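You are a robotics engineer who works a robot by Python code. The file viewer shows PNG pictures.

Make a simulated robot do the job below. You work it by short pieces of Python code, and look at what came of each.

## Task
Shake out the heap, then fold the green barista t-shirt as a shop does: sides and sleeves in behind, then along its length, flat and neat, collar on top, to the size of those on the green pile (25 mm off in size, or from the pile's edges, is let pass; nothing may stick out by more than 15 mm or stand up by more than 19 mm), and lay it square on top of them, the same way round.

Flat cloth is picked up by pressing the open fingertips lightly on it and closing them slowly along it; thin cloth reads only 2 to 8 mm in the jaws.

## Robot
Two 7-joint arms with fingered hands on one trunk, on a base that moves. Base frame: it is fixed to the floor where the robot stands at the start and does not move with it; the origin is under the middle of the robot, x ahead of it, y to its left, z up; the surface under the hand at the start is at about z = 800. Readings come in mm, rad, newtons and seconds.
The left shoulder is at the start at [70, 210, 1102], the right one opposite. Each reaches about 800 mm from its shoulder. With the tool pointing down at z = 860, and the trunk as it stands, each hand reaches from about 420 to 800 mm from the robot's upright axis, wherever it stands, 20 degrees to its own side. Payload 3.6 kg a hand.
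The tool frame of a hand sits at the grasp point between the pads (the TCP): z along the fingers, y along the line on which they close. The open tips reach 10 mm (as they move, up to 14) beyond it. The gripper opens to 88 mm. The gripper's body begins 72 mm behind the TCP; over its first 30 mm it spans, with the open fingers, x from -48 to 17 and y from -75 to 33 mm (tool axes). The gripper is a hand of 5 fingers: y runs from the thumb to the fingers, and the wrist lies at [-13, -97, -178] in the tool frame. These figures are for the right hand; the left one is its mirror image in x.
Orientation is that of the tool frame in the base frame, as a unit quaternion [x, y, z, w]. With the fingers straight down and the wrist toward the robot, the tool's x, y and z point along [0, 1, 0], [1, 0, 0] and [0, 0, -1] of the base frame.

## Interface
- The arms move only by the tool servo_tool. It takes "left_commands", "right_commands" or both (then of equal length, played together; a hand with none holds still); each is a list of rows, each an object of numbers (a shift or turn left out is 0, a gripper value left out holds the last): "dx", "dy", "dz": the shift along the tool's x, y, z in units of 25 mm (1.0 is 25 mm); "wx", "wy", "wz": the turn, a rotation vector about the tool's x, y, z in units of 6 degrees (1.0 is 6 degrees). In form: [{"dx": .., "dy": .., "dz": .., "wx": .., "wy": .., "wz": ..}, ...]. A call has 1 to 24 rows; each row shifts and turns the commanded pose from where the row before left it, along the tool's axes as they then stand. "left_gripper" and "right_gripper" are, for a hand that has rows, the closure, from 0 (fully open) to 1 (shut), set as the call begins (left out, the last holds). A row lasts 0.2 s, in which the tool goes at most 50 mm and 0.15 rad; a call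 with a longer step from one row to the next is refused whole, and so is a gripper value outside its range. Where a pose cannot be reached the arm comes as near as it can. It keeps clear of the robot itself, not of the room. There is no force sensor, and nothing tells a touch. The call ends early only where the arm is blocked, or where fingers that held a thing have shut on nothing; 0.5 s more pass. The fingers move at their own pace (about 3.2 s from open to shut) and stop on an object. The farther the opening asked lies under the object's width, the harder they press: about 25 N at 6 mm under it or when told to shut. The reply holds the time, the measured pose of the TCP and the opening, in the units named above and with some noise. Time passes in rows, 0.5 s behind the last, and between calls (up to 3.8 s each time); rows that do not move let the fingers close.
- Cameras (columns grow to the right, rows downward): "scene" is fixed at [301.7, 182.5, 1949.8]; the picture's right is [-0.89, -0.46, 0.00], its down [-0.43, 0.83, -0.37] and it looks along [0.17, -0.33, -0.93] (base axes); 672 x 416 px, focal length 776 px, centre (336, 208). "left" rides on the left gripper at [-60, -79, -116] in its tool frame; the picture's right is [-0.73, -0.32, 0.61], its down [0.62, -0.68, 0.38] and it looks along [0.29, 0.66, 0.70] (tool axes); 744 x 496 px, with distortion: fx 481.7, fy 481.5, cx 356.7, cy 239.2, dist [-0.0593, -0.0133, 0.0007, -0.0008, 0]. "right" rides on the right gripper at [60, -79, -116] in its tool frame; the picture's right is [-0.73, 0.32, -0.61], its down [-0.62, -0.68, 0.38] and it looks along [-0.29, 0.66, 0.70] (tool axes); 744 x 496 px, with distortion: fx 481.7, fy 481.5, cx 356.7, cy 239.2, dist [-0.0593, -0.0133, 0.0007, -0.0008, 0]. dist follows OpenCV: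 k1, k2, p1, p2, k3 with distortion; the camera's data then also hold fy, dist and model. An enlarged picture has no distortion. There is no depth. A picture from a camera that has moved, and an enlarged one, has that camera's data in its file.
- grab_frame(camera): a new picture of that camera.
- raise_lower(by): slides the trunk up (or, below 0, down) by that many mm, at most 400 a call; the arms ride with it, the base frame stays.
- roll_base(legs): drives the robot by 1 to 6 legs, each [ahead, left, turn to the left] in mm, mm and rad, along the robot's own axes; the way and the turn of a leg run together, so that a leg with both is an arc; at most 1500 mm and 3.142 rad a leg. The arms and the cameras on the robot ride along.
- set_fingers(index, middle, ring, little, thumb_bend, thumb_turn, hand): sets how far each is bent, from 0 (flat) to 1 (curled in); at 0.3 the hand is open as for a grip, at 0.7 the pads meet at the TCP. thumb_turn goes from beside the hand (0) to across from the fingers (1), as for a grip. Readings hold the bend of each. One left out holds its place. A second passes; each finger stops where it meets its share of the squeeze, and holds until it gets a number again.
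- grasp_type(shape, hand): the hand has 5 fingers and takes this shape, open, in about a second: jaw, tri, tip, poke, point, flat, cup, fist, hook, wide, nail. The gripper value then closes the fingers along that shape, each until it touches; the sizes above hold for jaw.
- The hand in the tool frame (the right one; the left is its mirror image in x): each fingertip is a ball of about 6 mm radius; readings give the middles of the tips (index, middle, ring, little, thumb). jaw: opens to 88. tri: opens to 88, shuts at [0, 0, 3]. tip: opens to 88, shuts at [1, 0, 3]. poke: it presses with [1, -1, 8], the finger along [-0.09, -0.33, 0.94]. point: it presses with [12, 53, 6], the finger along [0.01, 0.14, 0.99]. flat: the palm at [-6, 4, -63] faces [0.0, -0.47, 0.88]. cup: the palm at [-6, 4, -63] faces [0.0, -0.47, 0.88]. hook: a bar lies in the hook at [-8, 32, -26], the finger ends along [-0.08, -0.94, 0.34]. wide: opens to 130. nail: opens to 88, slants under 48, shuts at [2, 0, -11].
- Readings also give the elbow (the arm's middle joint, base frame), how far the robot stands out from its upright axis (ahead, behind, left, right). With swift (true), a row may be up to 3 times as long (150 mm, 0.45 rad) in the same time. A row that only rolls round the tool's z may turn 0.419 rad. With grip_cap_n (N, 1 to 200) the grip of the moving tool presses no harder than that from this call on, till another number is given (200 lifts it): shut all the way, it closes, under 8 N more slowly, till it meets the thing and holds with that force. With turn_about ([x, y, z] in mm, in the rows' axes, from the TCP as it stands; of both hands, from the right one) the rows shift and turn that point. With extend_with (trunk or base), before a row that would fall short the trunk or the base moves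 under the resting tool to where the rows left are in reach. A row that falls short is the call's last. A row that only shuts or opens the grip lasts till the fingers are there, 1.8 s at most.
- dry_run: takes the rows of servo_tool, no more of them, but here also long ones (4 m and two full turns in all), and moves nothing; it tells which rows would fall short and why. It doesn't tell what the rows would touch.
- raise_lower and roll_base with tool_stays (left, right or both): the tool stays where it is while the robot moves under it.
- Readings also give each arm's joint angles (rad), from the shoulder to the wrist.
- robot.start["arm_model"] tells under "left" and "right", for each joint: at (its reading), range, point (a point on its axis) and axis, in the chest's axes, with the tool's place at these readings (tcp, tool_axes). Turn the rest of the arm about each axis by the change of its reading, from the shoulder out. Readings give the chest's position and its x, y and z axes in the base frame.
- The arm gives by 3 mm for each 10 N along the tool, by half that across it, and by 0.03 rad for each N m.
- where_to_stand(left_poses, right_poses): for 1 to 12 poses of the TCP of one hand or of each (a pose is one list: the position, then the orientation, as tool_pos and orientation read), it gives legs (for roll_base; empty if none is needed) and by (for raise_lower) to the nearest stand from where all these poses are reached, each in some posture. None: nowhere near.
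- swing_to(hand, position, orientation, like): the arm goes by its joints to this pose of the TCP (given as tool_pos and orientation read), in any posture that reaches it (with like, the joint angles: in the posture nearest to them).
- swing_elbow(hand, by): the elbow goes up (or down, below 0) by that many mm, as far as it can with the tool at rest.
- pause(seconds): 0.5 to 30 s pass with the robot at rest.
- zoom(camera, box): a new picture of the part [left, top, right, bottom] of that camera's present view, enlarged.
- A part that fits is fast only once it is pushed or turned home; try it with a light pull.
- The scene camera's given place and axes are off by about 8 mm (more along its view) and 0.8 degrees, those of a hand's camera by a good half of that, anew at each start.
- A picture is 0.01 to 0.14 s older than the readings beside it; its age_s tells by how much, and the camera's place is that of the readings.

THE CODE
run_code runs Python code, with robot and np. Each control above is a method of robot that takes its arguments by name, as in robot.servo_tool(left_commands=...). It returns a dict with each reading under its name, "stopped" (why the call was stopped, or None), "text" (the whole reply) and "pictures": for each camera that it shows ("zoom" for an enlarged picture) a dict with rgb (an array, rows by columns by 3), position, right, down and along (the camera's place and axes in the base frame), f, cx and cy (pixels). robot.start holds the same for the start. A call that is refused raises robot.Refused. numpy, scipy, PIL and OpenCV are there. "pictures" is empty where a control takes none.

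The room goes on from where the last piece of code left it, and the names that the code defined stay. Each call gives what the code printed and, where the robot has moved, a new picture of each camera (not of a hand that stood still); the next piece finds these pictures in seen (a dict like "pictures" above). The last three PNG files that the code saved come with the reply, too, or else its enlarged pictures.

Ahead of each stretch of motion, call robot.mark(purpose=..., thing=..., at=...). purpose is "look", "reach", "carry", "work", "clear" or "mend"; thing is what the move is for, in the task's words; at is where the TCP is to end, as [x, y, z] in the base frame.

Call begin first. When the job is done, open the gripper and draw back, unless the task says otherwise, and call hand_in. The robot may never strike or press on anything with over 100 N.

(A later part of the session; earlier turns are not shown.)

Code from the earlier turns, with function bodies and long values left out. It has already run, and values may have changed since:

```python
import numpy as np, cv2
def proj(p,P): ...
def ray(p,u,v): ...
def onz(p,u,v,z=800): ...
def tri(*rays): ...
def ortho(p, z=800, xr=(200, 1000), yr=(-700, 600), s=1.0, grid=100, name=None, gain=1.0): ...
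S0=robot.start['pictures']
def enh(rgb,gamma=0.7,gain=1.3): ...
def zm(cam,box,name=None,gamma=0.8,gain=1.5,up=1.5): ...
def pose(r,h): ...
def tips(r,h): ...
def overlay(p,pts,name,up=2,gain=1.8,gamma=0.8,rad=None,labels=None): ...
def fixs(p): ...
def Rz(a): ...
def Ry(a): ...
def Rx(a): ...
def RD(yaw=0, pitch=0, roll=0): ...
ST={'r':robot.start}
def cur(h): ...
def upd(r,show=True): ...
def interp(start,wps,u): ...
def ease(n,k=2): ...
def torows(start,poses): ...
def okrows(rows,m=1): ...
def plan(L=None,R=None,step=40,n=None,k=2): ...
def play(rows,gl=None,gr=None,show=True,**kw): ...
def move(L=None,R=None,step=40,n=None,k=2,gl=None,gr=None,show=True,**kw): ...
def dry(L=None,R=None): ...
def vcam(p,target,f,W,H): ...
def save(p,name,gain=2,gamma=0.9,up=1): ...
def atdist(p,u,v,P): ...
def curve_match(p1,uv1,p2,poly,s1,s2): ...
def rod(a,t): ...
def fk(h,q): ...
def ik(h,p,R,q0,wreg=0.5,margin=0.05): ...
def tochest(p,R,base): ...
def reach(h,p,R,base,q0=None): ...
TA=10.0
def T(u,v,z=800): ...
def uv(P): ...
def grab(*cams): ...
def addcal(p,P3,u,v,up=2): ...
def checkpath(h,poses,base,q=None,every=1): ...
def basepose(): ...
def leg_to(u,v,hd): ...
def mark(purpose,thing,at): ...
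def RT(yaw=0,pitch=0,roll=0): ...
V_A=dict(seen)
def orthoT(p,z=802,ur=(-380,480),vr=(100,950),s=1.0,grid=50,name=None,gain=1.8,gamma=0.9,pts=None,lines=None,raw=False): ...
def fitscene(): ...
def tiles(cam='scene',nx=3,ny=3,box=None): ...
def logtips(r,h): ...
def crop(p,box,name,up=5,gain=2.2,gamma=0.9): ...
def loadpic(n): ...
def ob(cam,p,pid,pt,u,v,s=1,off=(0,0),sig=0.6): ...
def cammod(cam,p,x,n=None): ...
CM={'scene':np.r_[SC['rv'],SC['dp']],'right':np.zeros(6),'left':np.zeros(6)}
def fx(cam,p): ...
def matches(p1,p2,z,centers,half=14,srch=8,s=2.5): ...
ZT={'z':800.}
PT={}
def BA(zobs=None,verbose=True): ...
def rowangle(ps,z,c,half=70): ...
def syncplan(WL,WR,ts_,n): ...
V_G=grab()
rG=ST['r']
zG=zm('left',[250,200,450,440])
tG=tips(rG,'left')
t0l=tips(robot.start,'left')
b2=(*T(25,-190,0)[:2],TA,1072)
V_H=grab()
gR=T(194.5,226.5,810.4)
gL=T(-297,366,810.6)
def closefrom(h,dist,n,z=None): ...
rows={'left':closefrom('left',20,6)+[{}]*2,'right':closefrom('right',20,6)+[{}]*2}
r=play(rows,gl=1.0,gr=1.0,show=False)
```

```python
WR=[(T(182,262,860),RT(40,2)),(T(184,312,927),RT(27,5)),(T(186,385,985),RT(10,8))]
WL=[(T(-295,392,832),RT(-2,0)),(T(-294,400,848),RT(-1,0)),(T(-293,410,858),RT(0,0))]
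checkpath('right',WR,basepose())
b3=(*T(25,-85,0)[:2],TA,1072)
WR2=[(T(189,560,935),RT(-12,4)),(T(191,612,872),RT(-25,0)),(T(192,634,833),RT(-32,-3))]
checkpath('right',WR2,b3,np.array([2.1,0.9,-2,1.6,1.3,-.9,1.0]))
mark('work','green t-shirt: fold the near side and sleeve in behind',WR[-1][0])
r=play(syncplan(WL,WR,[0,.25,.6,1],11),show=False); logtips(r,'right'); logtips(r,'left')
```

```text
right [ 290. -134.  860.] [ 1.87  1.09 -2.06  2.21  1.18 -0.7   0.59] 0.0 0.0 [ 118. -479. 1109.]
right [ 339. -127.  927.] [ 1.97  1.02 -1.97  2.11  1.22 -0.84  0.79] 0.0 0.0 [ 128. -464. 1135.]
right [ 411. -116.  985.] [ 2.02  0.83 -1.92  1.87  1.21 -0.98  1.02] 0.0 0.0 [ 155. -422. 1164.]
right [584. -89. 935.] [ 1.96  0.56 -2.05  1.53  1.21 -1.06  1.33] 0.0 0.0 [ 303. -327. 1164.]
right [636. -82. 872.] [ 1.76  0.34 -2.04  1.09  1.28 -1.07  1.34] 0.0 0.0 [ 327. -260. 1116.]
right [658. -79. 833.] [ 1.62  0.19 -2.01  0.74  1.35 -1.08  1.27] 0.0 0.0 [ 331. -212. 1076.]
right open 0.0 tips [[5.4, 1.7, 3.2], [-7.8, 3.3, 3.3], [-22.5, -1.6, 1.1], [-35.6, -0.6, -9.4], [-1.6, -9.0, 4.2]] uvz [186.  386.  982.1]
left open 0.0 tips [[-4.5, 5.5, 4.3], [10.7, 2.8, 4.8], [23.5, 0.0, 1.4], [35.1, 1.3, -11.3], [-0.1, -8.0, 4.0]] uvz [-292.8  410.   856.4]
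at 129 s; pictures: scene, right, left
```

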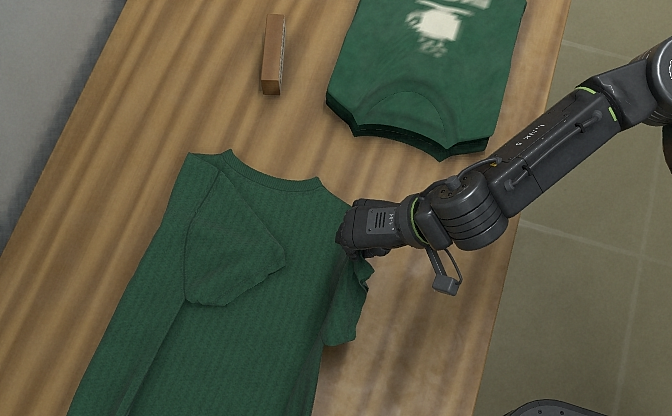

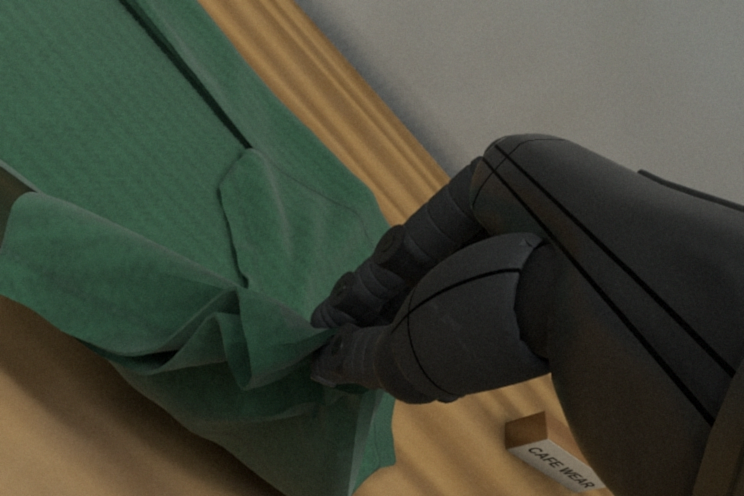

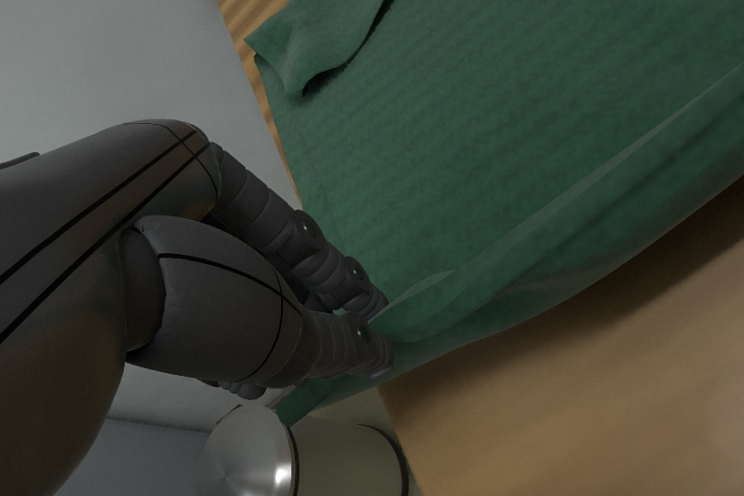

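```python
zI=zm('scene',[270,180,430,380],'a.png',gain=2.6,up=2)
zI2=zm('right',[0,150,420,496],'b.png',gain=2.6,up=1.6)
zI3=zm('left',[260,160,744,496],'c.png',gain=3,up=1.6)
```

```text
at 130 s; pictures: a.png, b.png, c.png
```

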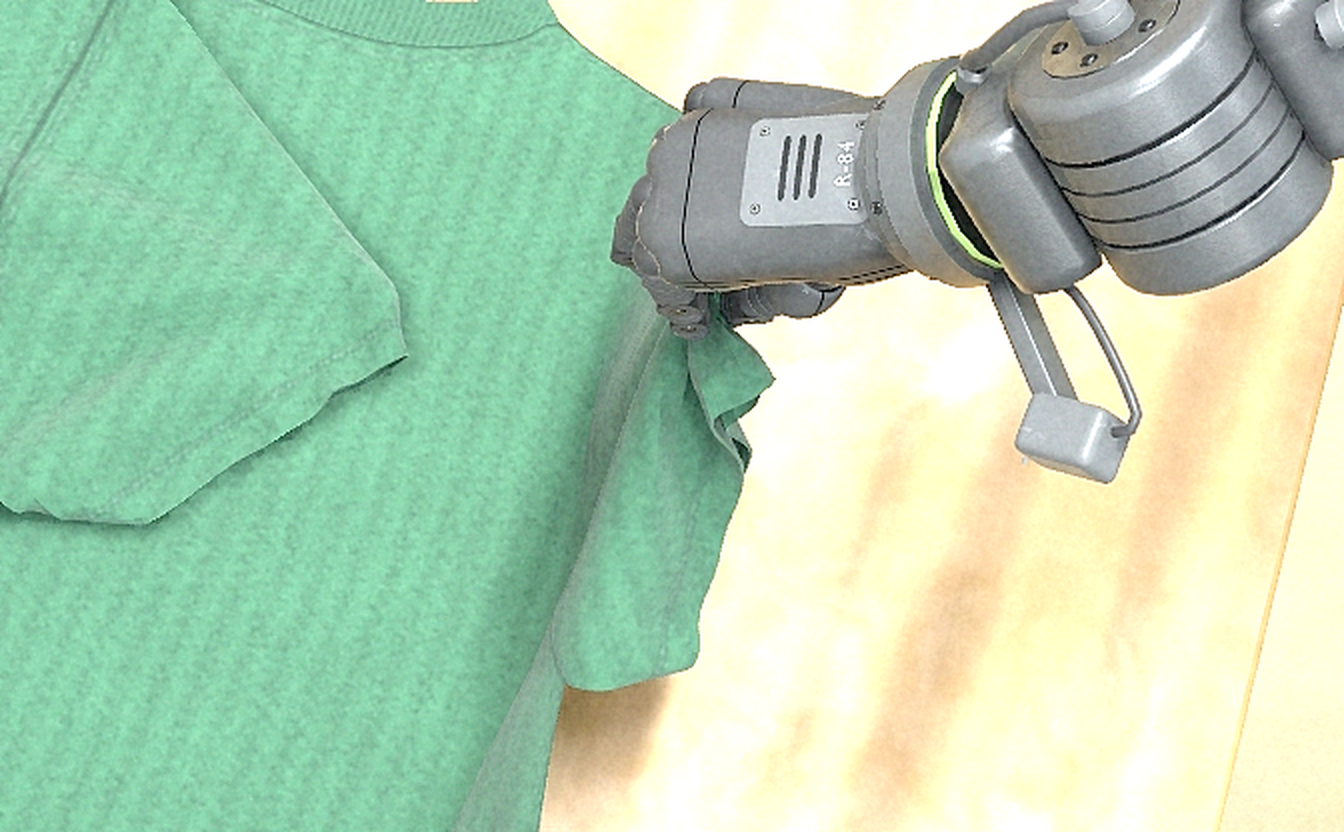

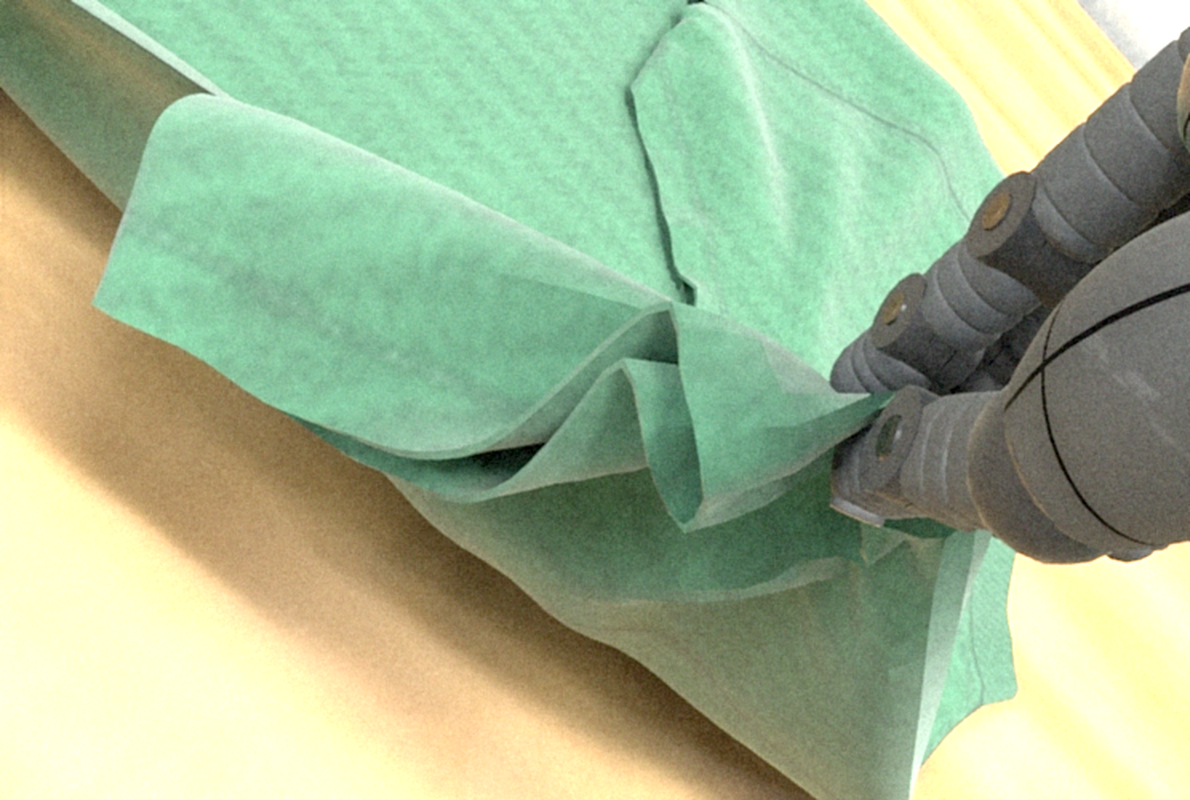

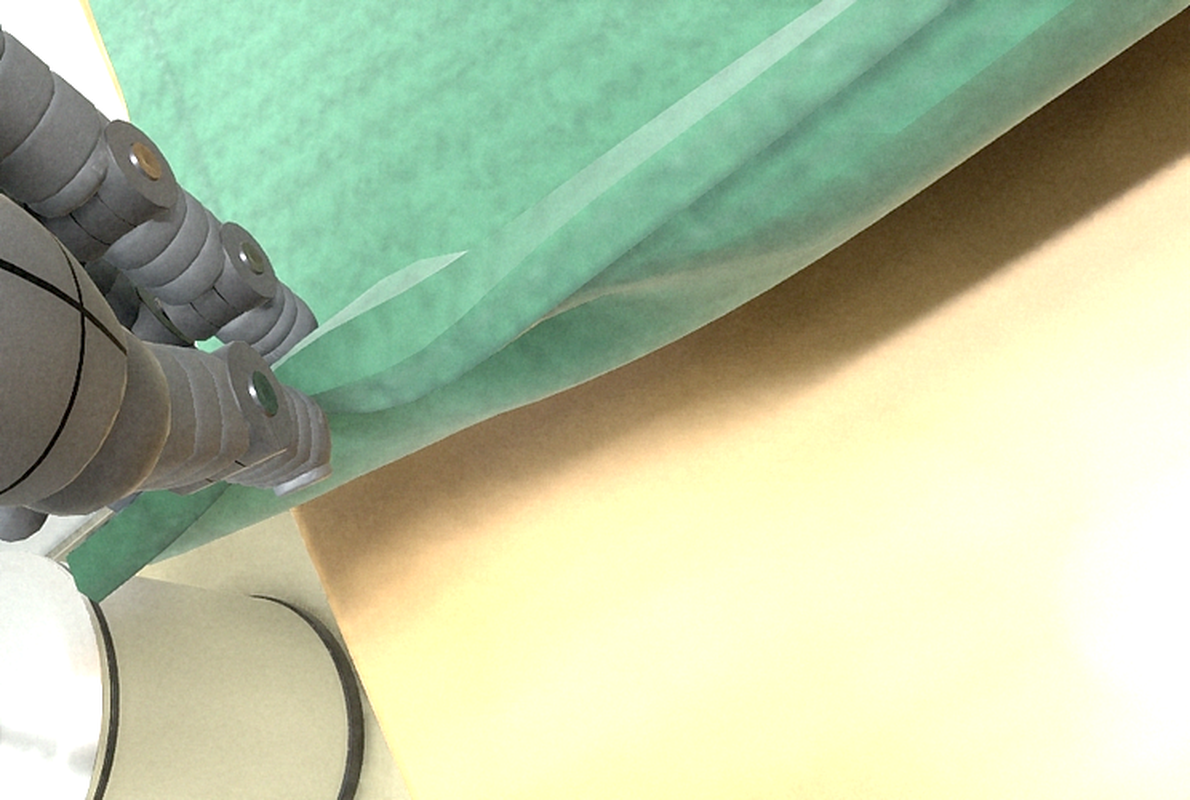

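```python
print('leg foot',uv(onz(fx('right',V_H['right']),2,205,0)),uv(onz(fx('right',V_H['right']),0,185,0)))
for z in (0,200,400,600,740): print('leg edge z',z,uv(onz(fx('right',V_H['right']),20,105,z)).round(),uv(onz(fx('right',V_H['right']),34,10,z)).round())
for z in (150,250,350): print('base z',z,[uv(onz(fixs(seen['scene']),*px,z)).round()[:2] for px in [(503,414),(520,405),(545,400),(590,414)]])
print('bin',uv(onz(fx('left',seen['left']),405,470,0)).round(),uv(onz(fx('left',seen['left']),365,425,0)).round())
zJ=zm('scene',[470,370,620,416],'a.png',gain=2.2,up=2)
crop(V_H['right'],(0,0,160,260),'b.png',up=4,gain=3)
b4=(*T(25,-20,0)[:2],TA,1072)
q=checkpath('right',[(T(186,386,982),RT(10,8)),(T(187,470,995),RT(0,-5)),(T(189,560,940),RT(-12,-15)),(T(191,612,875),RT(-22,-22)),(T(192,634,836),RT(-28,-28))],b4)
print(ST['r']['stands out'])
```

```text
leg foot [-255.29966852  217.6333735     0.        ] [-296.74768929  216.80826227    0.        ]
leg edge z 0 [-481.  261.    0.] [-747.  301.    0.]
leg edge z 200 [-339.  234.  200.] [-549.  265.  200.]
leg edge z 400 [-196.  206.  400.] [-352.  230.  400.]
leg edge z 600 [-53. 179. 600.] [-154.  194.  600.]
leg edge z 740 [ 47. 160. 740.] [-16. 169. 740.]
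base z 150 [array([192.,  14.]), array([223., -18.]), array([251., -70.]), array([ 252., -174.])]
base z 250 [array([174.,  31.]), array([203.,   1.]), array([230., -48.]), array([ 231., -146.])]
base z 350 [array([156.,  48.]), array([184.,  20.]), array([209., -26.]), array([ 209., -119.])]
bin [-767.  630.    0.] [-822.  767.   -0.]
right [ 412. -116.  982.] [ 2.14  1.1  -1.84  2.46  1.2  -1.25  1.28] 14.4 1.8 [ 273. -454. 1156.]
right [ 495. -103.  995.] [ 2.1   0.87 -1.84  2.05  1.42 -1.33  1.2 ] 0.0 0.0 [ 315. -403. 1176.]
right [584. -89. 940.] [ 1.91  0.63 -1.87  1.54  1.5  -1.31  1.13] 0.0 0.0 [ 363. -335. 1153.]
right [636. -82. 875.] [ 1.73  0.44 -1.87  1.1   1.57 -1.3   1.06] 0.0 0.0 [ 388. -277. 1110.]
right [658. -79. 836.] [ 1.6   0.28 -1.83  0.71  1.66 -1.33  0.93] 0.0 0.0 [ 396. -227. 1074.]
[640.0, 270.0, 530.0, 490.0]
at 130 s; pictures: a.png, b.png
```

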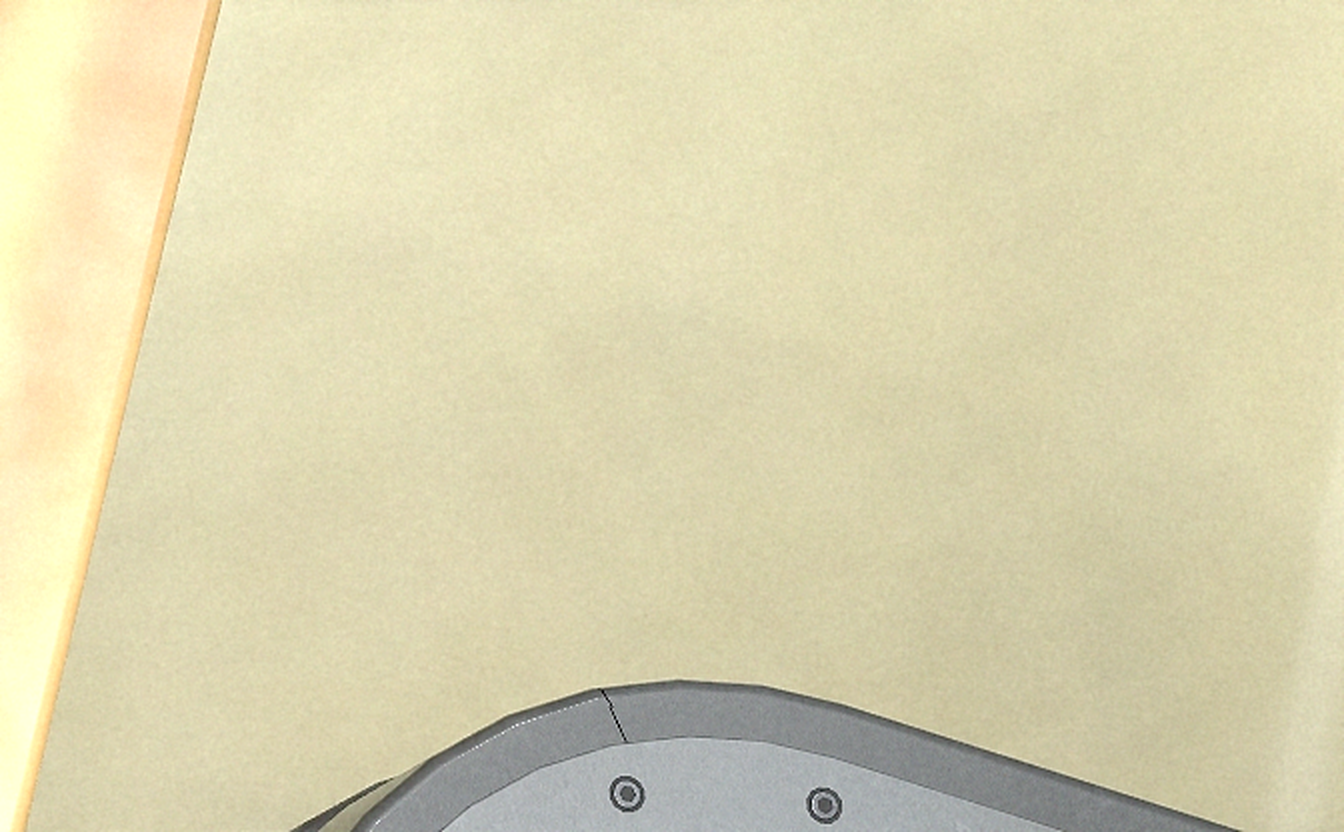

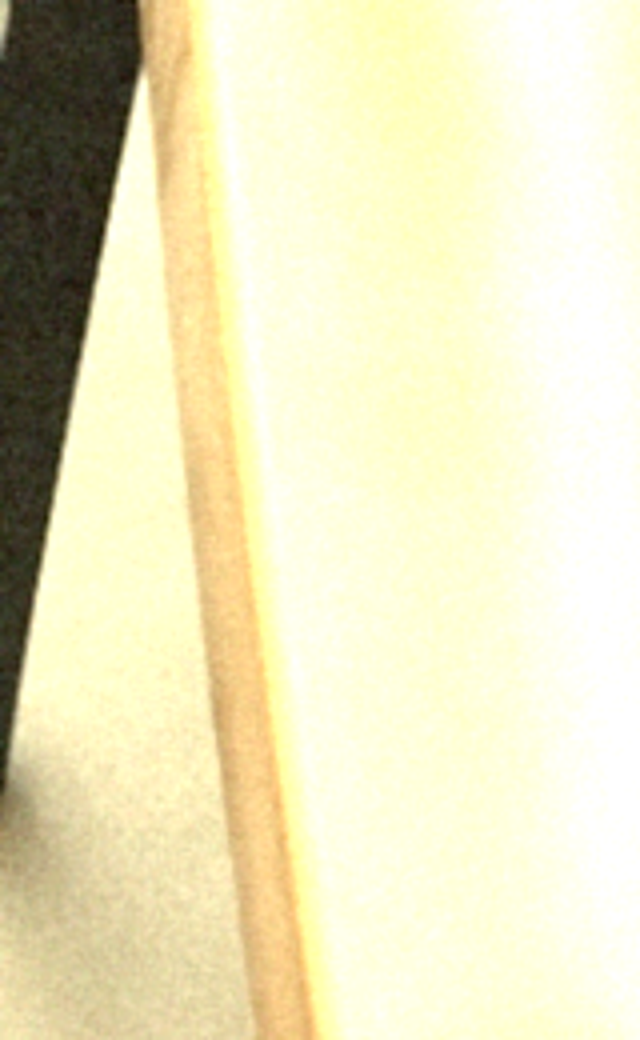

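```python
mark('work','green t-shirt: fold the near side and sleeve in behind',T(192,630,836))
r=play(syncplan([(T(-293,435,868),RT(0,-3)),(T(-293,466,872),RT(0,-6))],[(T(186,425,995),RT(5,2)),(T(187,472,996),RT(0,-5))],[0,.5,1],5),show=False)
r=upd(robot.roll_base(legs=[leg_to(25,-20,TA)],tool_stays='both'))
logtips(r,'right'); logtips(r,'left')
WR=[(T(189,560,940),RT(-12,-15)),(T(191,608,878),RT(-22,-22)),(T(192,628,838),RT(-28,-28))]
WL=[(T(-293,500,858),RT(1,-12)),(T(-292,518,840),RT(2,-18)),(T(-292,524,826),RT(3,-22))]
r=play(syncplan(WL,WR,[0,.45,.8,1],11),show=False); logtips(r,'right'); logtips(r,'left')
ts=tiles(nx=2,ny=2)
orthoT(ts,ur=(-200,500),vr=(300,850),s=1.6,name='a.png',z=808)
```

```text
t 135.7 stopped None
  left [407.1, 370.8, 872.6] [0.639, 0.767, -0.041, -0.032] open 0.0 elbow [63.0, 497.0, 1070.0] q [1.55, 1.328, -1.585, 2.063, 1.161, -1.15, 0.827]
  right [496.7, -102.1, 995.8] [0.642, 0.765, -0.032, -0.031] open 0.0 elbow [311.0, -403.0, 1187.0] q [2.173, 0.88, -1.913, 2.066, 1.445, -1.285, 1.21]
  base [-15.6, -28.9, 0.183] chest [-13.9, -25.8, 1072.1]
right open 0.0 tips [[4.1, 1.6, 3.0], [-7.8, 3.3, 3.3], [-22.5, -1.6, 1.1], [-35.6, -0.6, -9.4], [-1.6, -9.0, 4.2]] uvz [186.8 471.4 995.8]
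left open 0.0 tips [[-4.5, 5.5, 4.3], [10.7, 2.8, 4.8], [23.5, 0.0, 1.4], [36.0, 0.5, -10.5], [-0.1, -8.0, 4.0]] uvz [-294.5  465.3  872.6]
right open 0.0 tips [[5.0, 0.3, 2.5], [-7.8, 3.3, 3.3], [-22.5, -1.6, 1.1], [-35.6, -0.6, -9.4], [-3.2, -8.3, 3.4]] uvz [191.6 628.4 837.6]
left open 0.0 tips [[-4.5, 5.5, 4.3], [10.7, 2.8, 4.8], [23.5, 0.0, 1.4], [36.0, 0.5, -10.5], [-0.1, -8.0, 4.0]] uvz [-291.8  523.9  825.7]
at 139 s; pictures: scene, right, left, a.png
```

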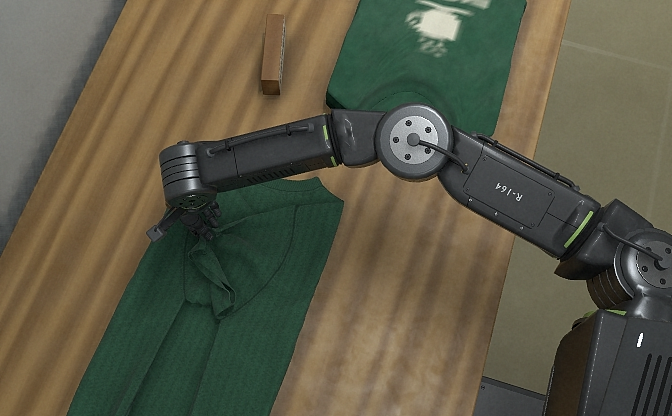

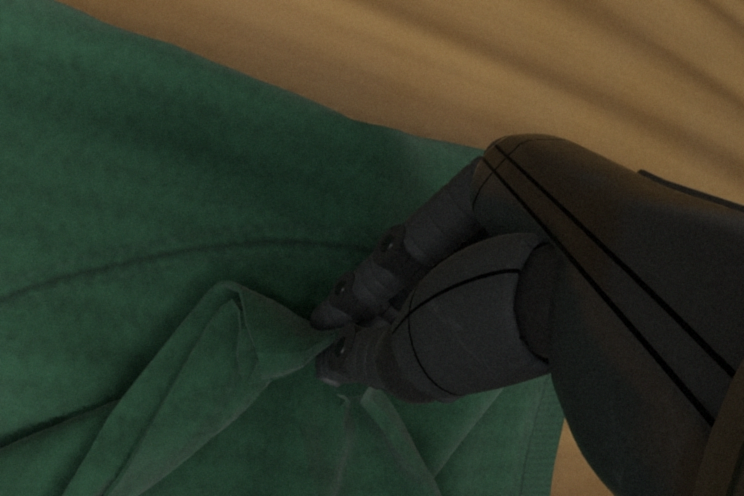

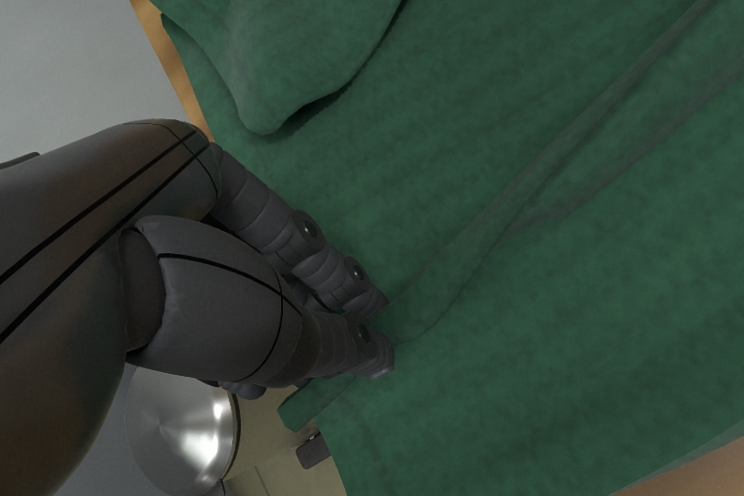

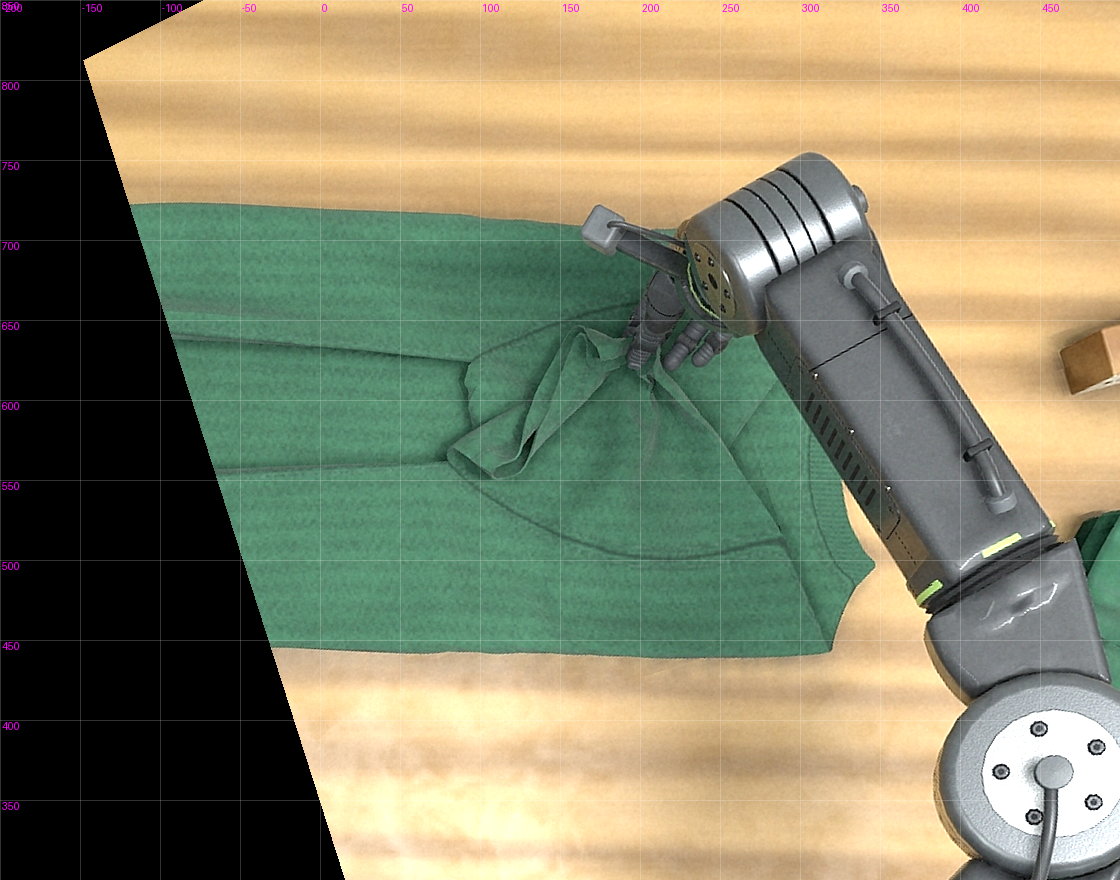

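```python
V_J=grab(); rJ=ST['r']
orthoT(fx('left',V_J['left']),808,(-380,-40),(400,760),s=2.8,name='a.png',gain=2.6,grid=20)
zJ=zm('scene',[160,195,280,335],'b.png',gain=2.6,up=2)
save(V_J['right'],'c.png',2.8,0.85,1.6)
```

```text
at 139 s; pictures: a.png, b.png, c.png
```

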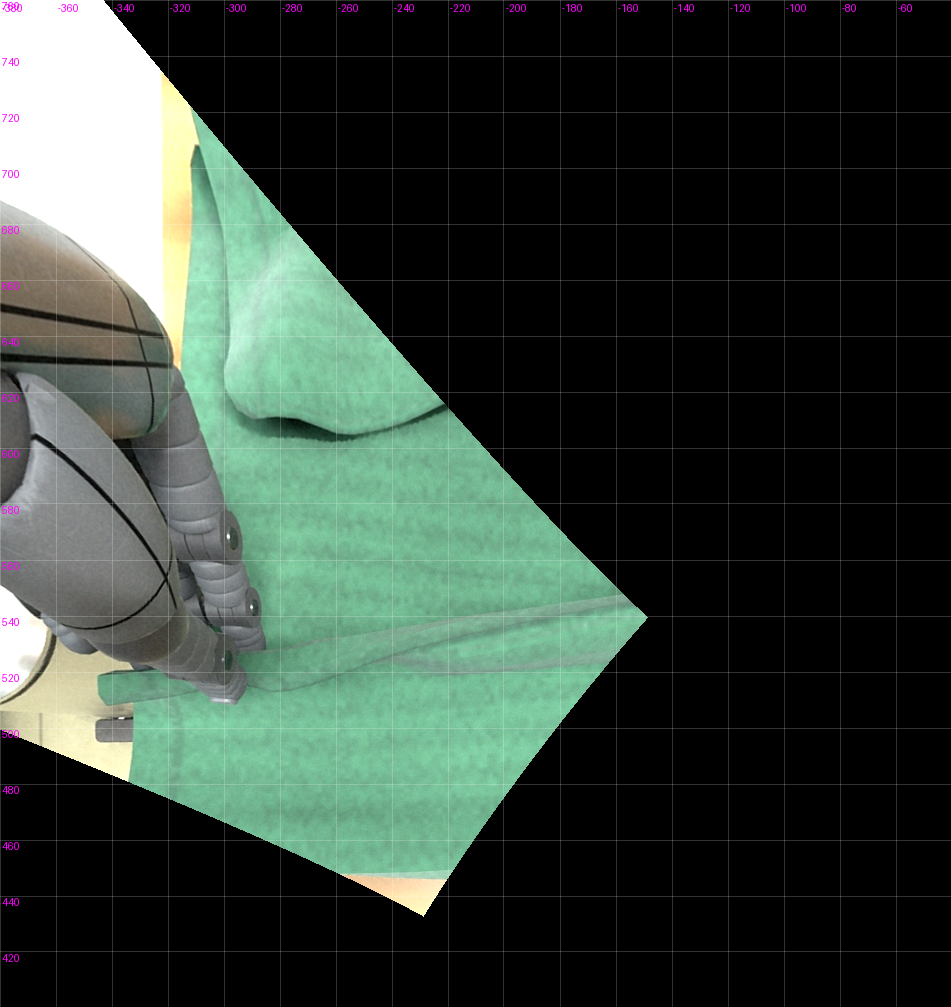

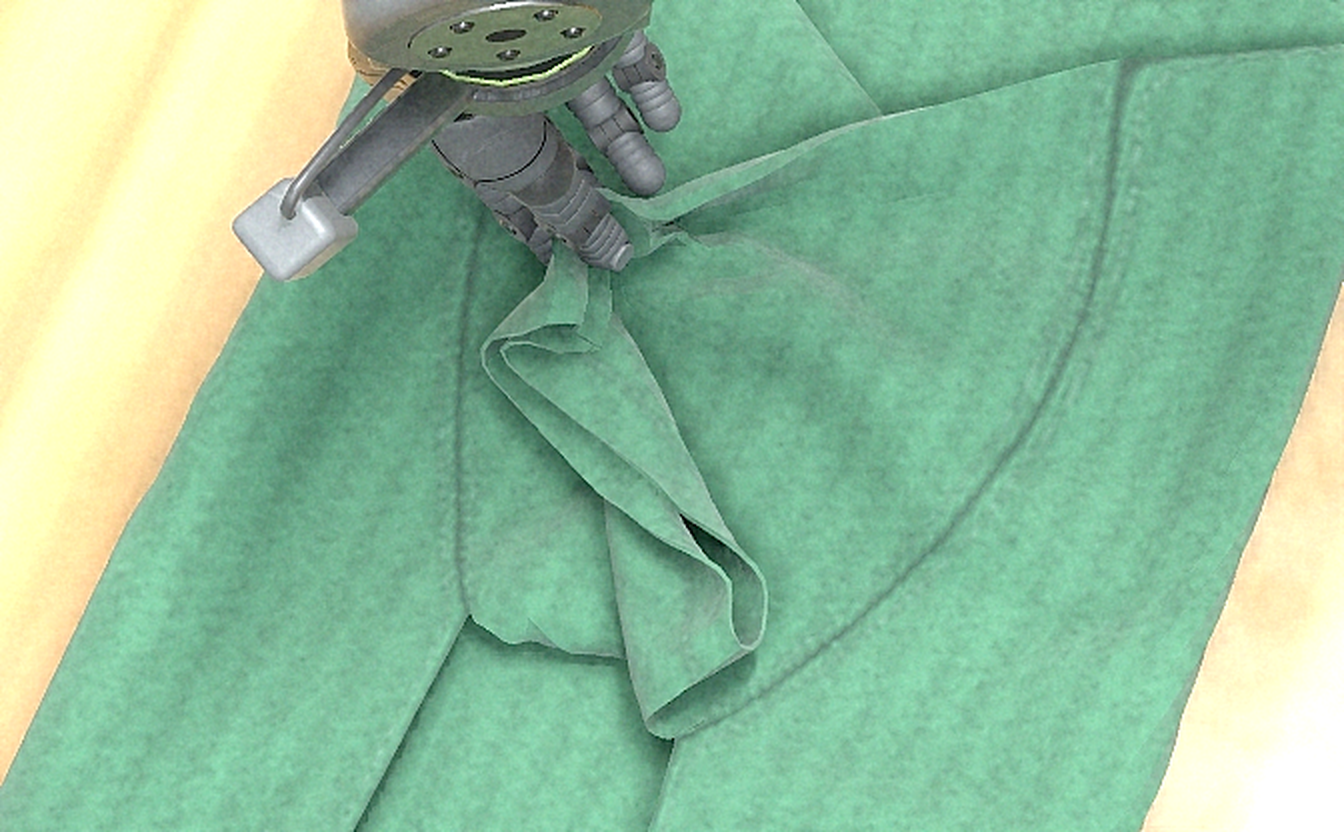

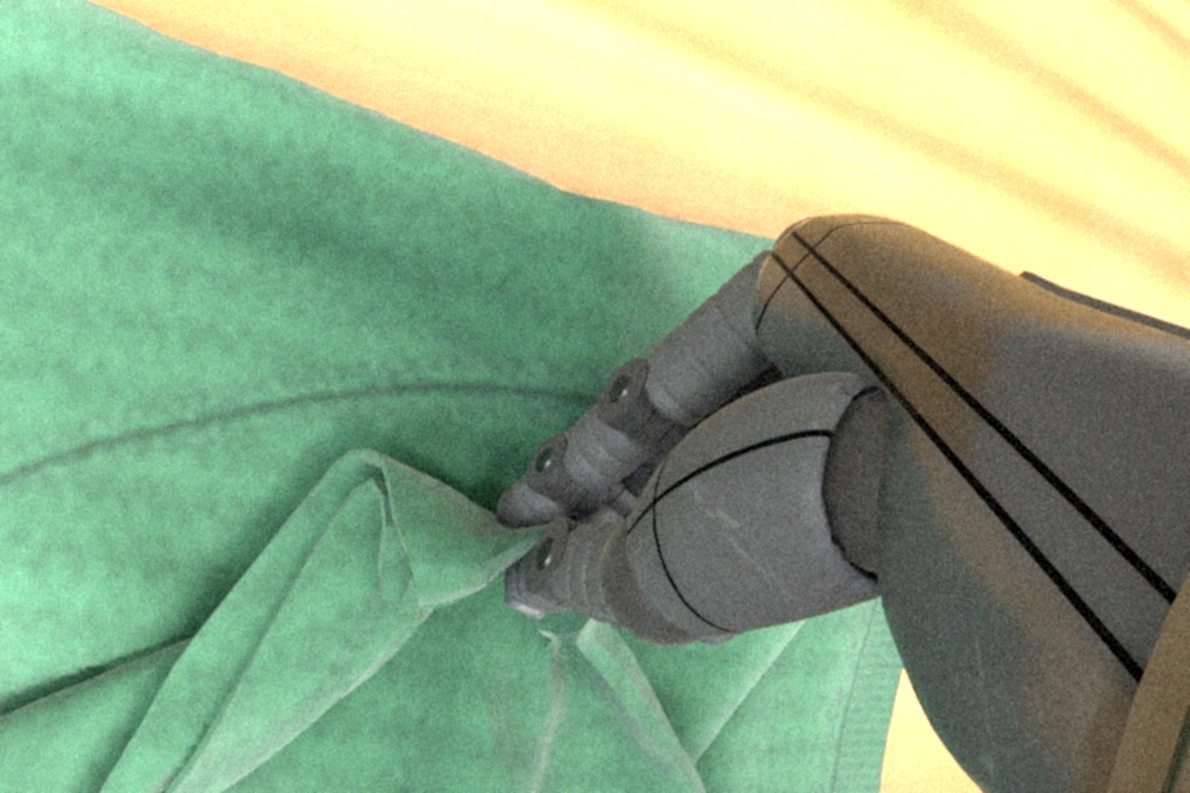

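```python
mark('work','green t-shirt: draw the near flap to the pile width',T(192,636,836))
r=move(L=[(T(-286,547,826),RT(3,-15))],R=[(T(192,636,836),RT(-28,-22))],n=4,show=False)
WR=[(T(193,638,837),RT(-28,-12)),(T(201,653,836),RT(-24,2)),(T(210,675,836),RT(-15,8)),(T(205,672,885),RT(0,5))]
WL=[(T(-286,549,826),RT(3,-6)),(T(-286,566,824),RT(3,5)),(T(-286,588,825),RT(3,9)),(T(-284,590,880),RT(0,5))]
rows=syncplan(WL,WR,[0,.2,.45,.7,1],12)
for h in rows: rows[h]=[{}]*2+rows[h]
mark('clear','green t-shirt (let go of the near flap)',WR[-1][0])
r=play(rows,gl=0.72,gr=0.72,show=False); logtips(r,'right'); logtips(r,'left')
ts=tiles(nx=2,ny=2)
orthoT(ts,ur=(-200,500),vr=(300,850),s=1.6,name='a.png',z=808)
zK=zm('scene',[160,195,280,335],'b.png',gain=2.6,up=2)
```

```text
right open 24.5 tips [[5.4, 18.2, 3.1], [-9.1, 18.2, 3.1], [-22.4, 18.4, 0.1], [-34.8, 20.0, -9.4], [0.0, -19.1, 3.5]] uvz [205.6 671.1 885.5]
left open 25.8 tips [[-4.9, 18.6, 3.3], [9.2, 19.5, 3.1], [23.0, 19.0, -0.2], [35.8, 21.2, -10.0], [0.4, -17.9, 2.9]] uvz [-283.3  589.6  880.4]
at 145 s; pictures: scene, right, left, a.png, b.png
```

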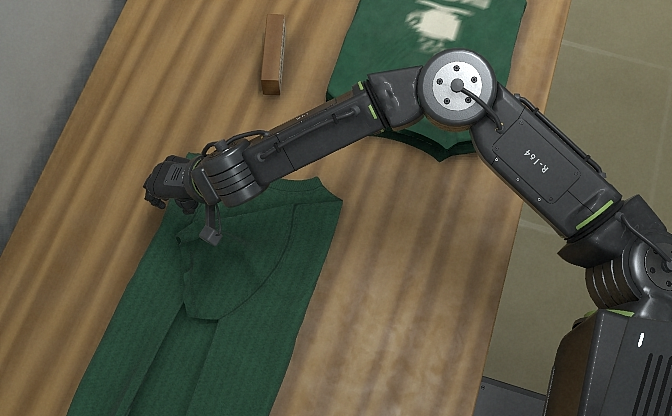

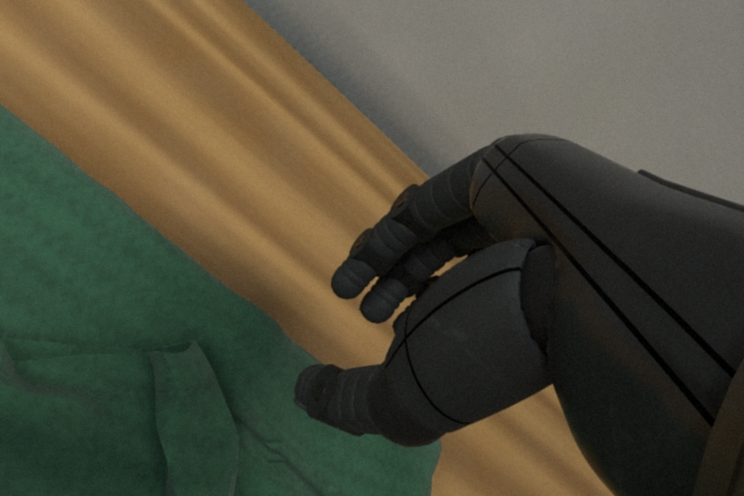

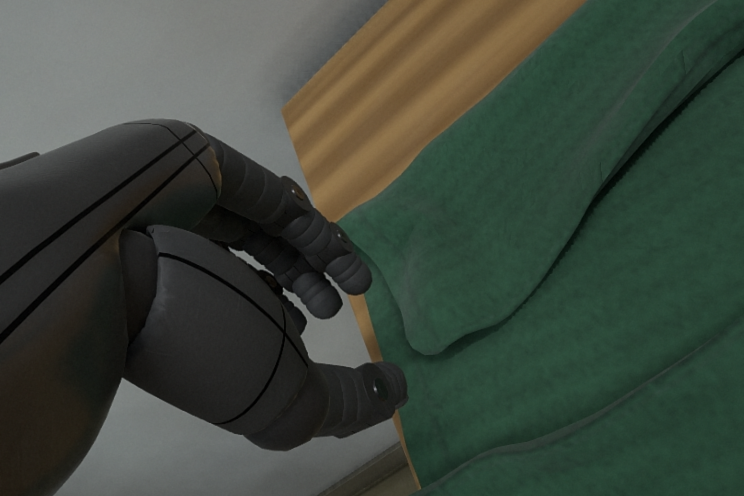

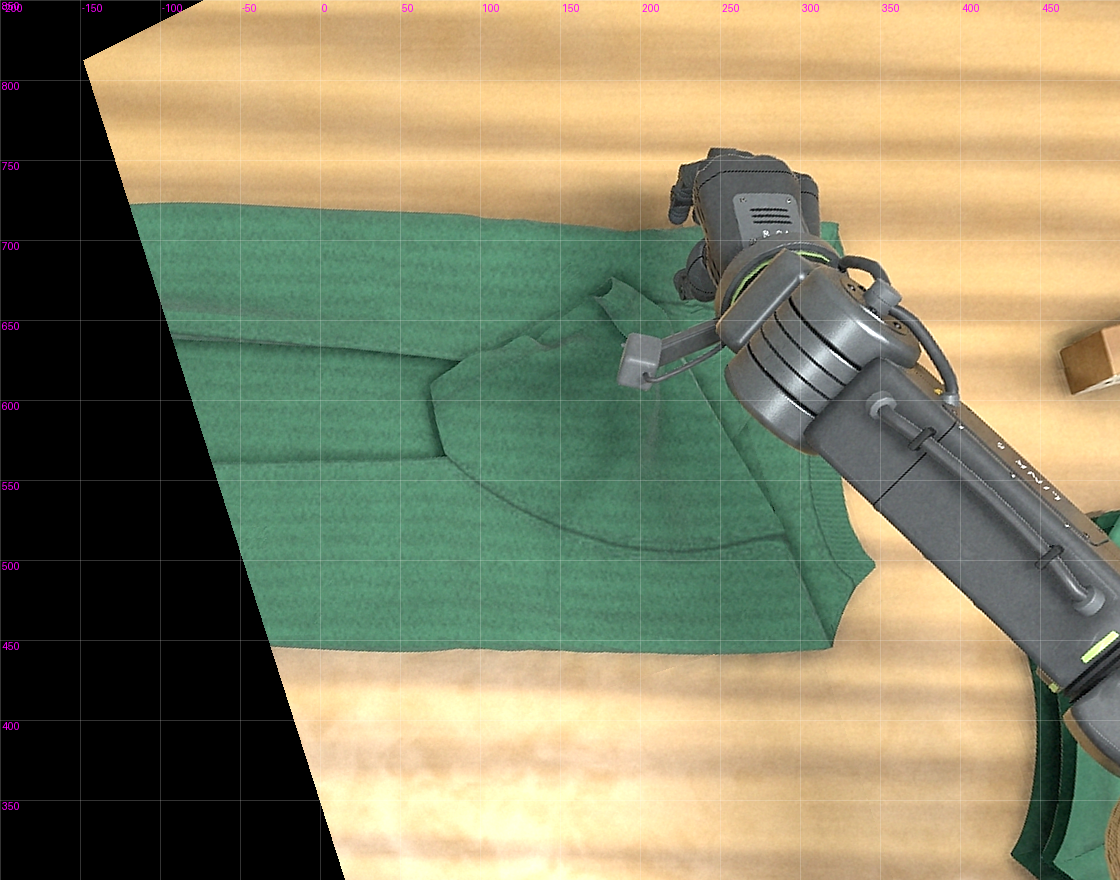

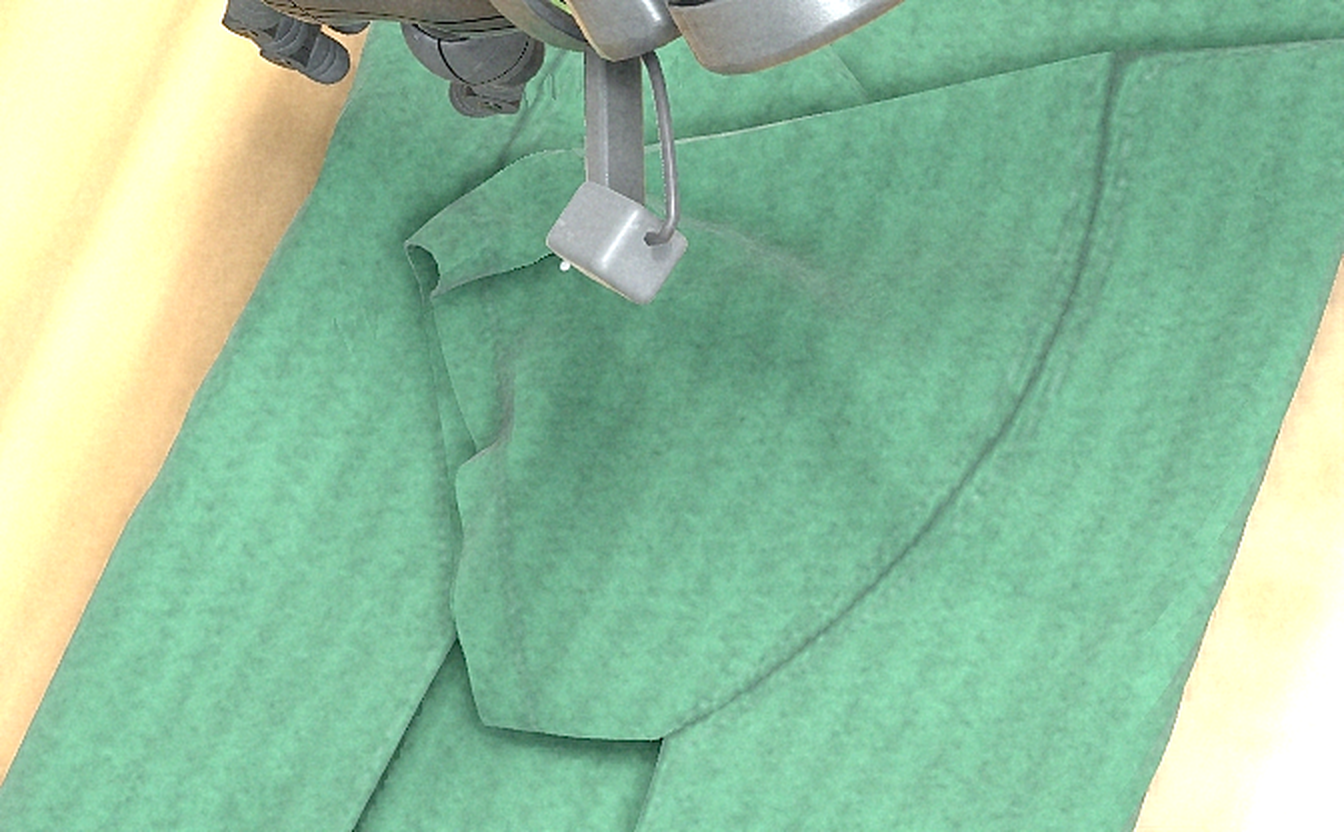

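```python
V_K=grab(); rK=ST['r']
a=fx('right',V_K['right']); b=fx('scene',zK)
for n,p1,p2 in [('roll tip',(194,341),(404,243)),('roll in',(149,352),(431,297)),('ripple',(1,340),(459,465))]:
    X,e=tri(ray(a,*p1),ray(b,p2[0]/2,p2[1]/2)); print(n,uv(X).round(1),np.round(e,1))
def heightmap(p1,p2,cs,z0=812,half=9,srch=10,thr=0.6):
    out=[]
    for m in matches(p1,p2,z0,cs,half=half,srch=srch,s=3):
        if m[2]>thr:
            X,e=tri(ray(p1,*m[3]),ray(p2,*m[4]))
            if e[0]<0.8: out.append(uv(X))
    return np.array(out)
H=heightmap(fx('left',V_K['left']),fx('left',V_J['left']),[(u,v) for u in range(-300,-150,20) for v in range(570,720,15)])
print(H.round(0).tolist())
orthoT(fx('left',V_K['left']),810,(-380,-40),(480,780),s=3,name='a.png',gain=2.6,grid=20)
def bp(u,v,hd,cz): return (*T(u,v,0)[:2],TA+hd,cz)
qL=np.array([1.5,0.6,-1.6,1.0,1.3,-0.8,0.4]); qR=np.array([1.7,0.5,-1.9,1.2,1.4,-0.7,0.3])
for hd in (0,10,-10):
  for cz in (1000,1060):
    B_=bp(-25,-15,hd,cz); s=''
    for yaw,roll in [(-90,0),(-90,15),(-70,0),(-70,15),(-50,0),(70,0),(90,-15)]:
        q,e1,e2,el=reach('left',T(-290,680,811),RT(yaw,0,roll),B_,qL); s+=' L%d/%d:%.0f,j4=%.2f'%(yaw,roll,e1,q[3])
    for yaw,roll in [(90,0),(75,0),(60,0)]:
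        q,e1,e2,el=reach('right',T(-305,490,811),RT(yaw,0,roll),B_,qR); s+=' R%d:%.0f,j4=%.2f'%(yaw,e1,q[3])
    print(hd,cz,s)
```

```text
roll tip [179.  673.3 820.1] [0.1 0.1]
roll in [167.9 661.6 816.9] [0.7 0.7]
ripple [127.  636.  822.1] [0.8 0.8]
[[-300.0, 630.0, 812.0], [-300.0, 644.0, 813.0], [-280.0, 571.0, 810.0], [-281.0, 587.0, 808.0], [-278.0, 596.0, 819.0], [-279.0, 613.0, 816.0], [-276.0, 621.0, 824.0], [-261.0, 571.0, 808.0], [-261.0, 586.0, 809.0], [-259.0, 599.0, 813.0], [-240.0, 571.0, 810.0], [-240.0, 585.0, 811.0], [-220.0, 571.0, 810.0]]
0 1000  L-90/0:38,j4=0.44 L-90/15:8,j4=0.24 L-70/0:16,j4=0.20 L-70/15:0,j4=0.74 L-50/0:0,j4=0.56 L70/0:0,j4=0.67 L90/-15:0,j4=0.82 R90:14,j4=0.74 R75:4,j4=0.81 R60:0,j4=0.89
0 1060  L-90/0:40,j4=0.31 L-90/15:11,j4=0.19 L-70/0:19,j4=0.19 L-70/15:0,j4=0.68 L-50/0:0,j4=0.47 L70/0:0,j4=0.61 L90/-15:0,j4=0.76 R90:16,j4=0.72 R75:6,j4=0.79 R60:2,j4=0.87
10 1000  L-90/0:60,j4=0.32 L-90/15:32,j4=0.19 L-70/0:40,j4=0.19 L-70/15:9,j4=0.19 L-50/0:17,j4=0.19 L70/0:15,j4=0.19 L90/-15:6,j4=0.19 R90:0,j4=0.93 R75:0,j4=1.08 R60:0,j4=1.18
10 1060  L-90/0:65,j4=0.21 L-90/15:35,j4=0.19 L-70/0:43,j4=0.19 L-70/15:12,j4=0.19 L-50/0:21,j4=0.19 L70/0:18,j4=0.19 L90/-15:10,j4=0.19 R90:0,j4=0.88 R75:0,j4=1.05 R60:0,j4=1.14
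-10 1000  L-90/0:22,j4=0.56 L-90/15:0,j4=0.69 L-70/0:0,j4=0.50 L-70/15:0,j4=1.04 L-50/0:0,j4=0.93 L70/0:0,j4=1.04 L90/-15:0,j4=1.14 R90:58,j4=0.96 R75:50,j4=1.02 R60:47,j4=1.08
-10 1060  L-90/0:21,j4=0.43 L-90/15:0,j4=0.63 L-70/0:0,j4=0.39 L-70/15:0,j4=1.00 L-50/0:0,j4=0.89 L70/0:0,j4=1.01 L90/-15:0,j4=1.10 R90:60,j4=0.94 R75:52,j4=1.00 R60:49,j4=1.06
at 145 s; pictures: a.png
```

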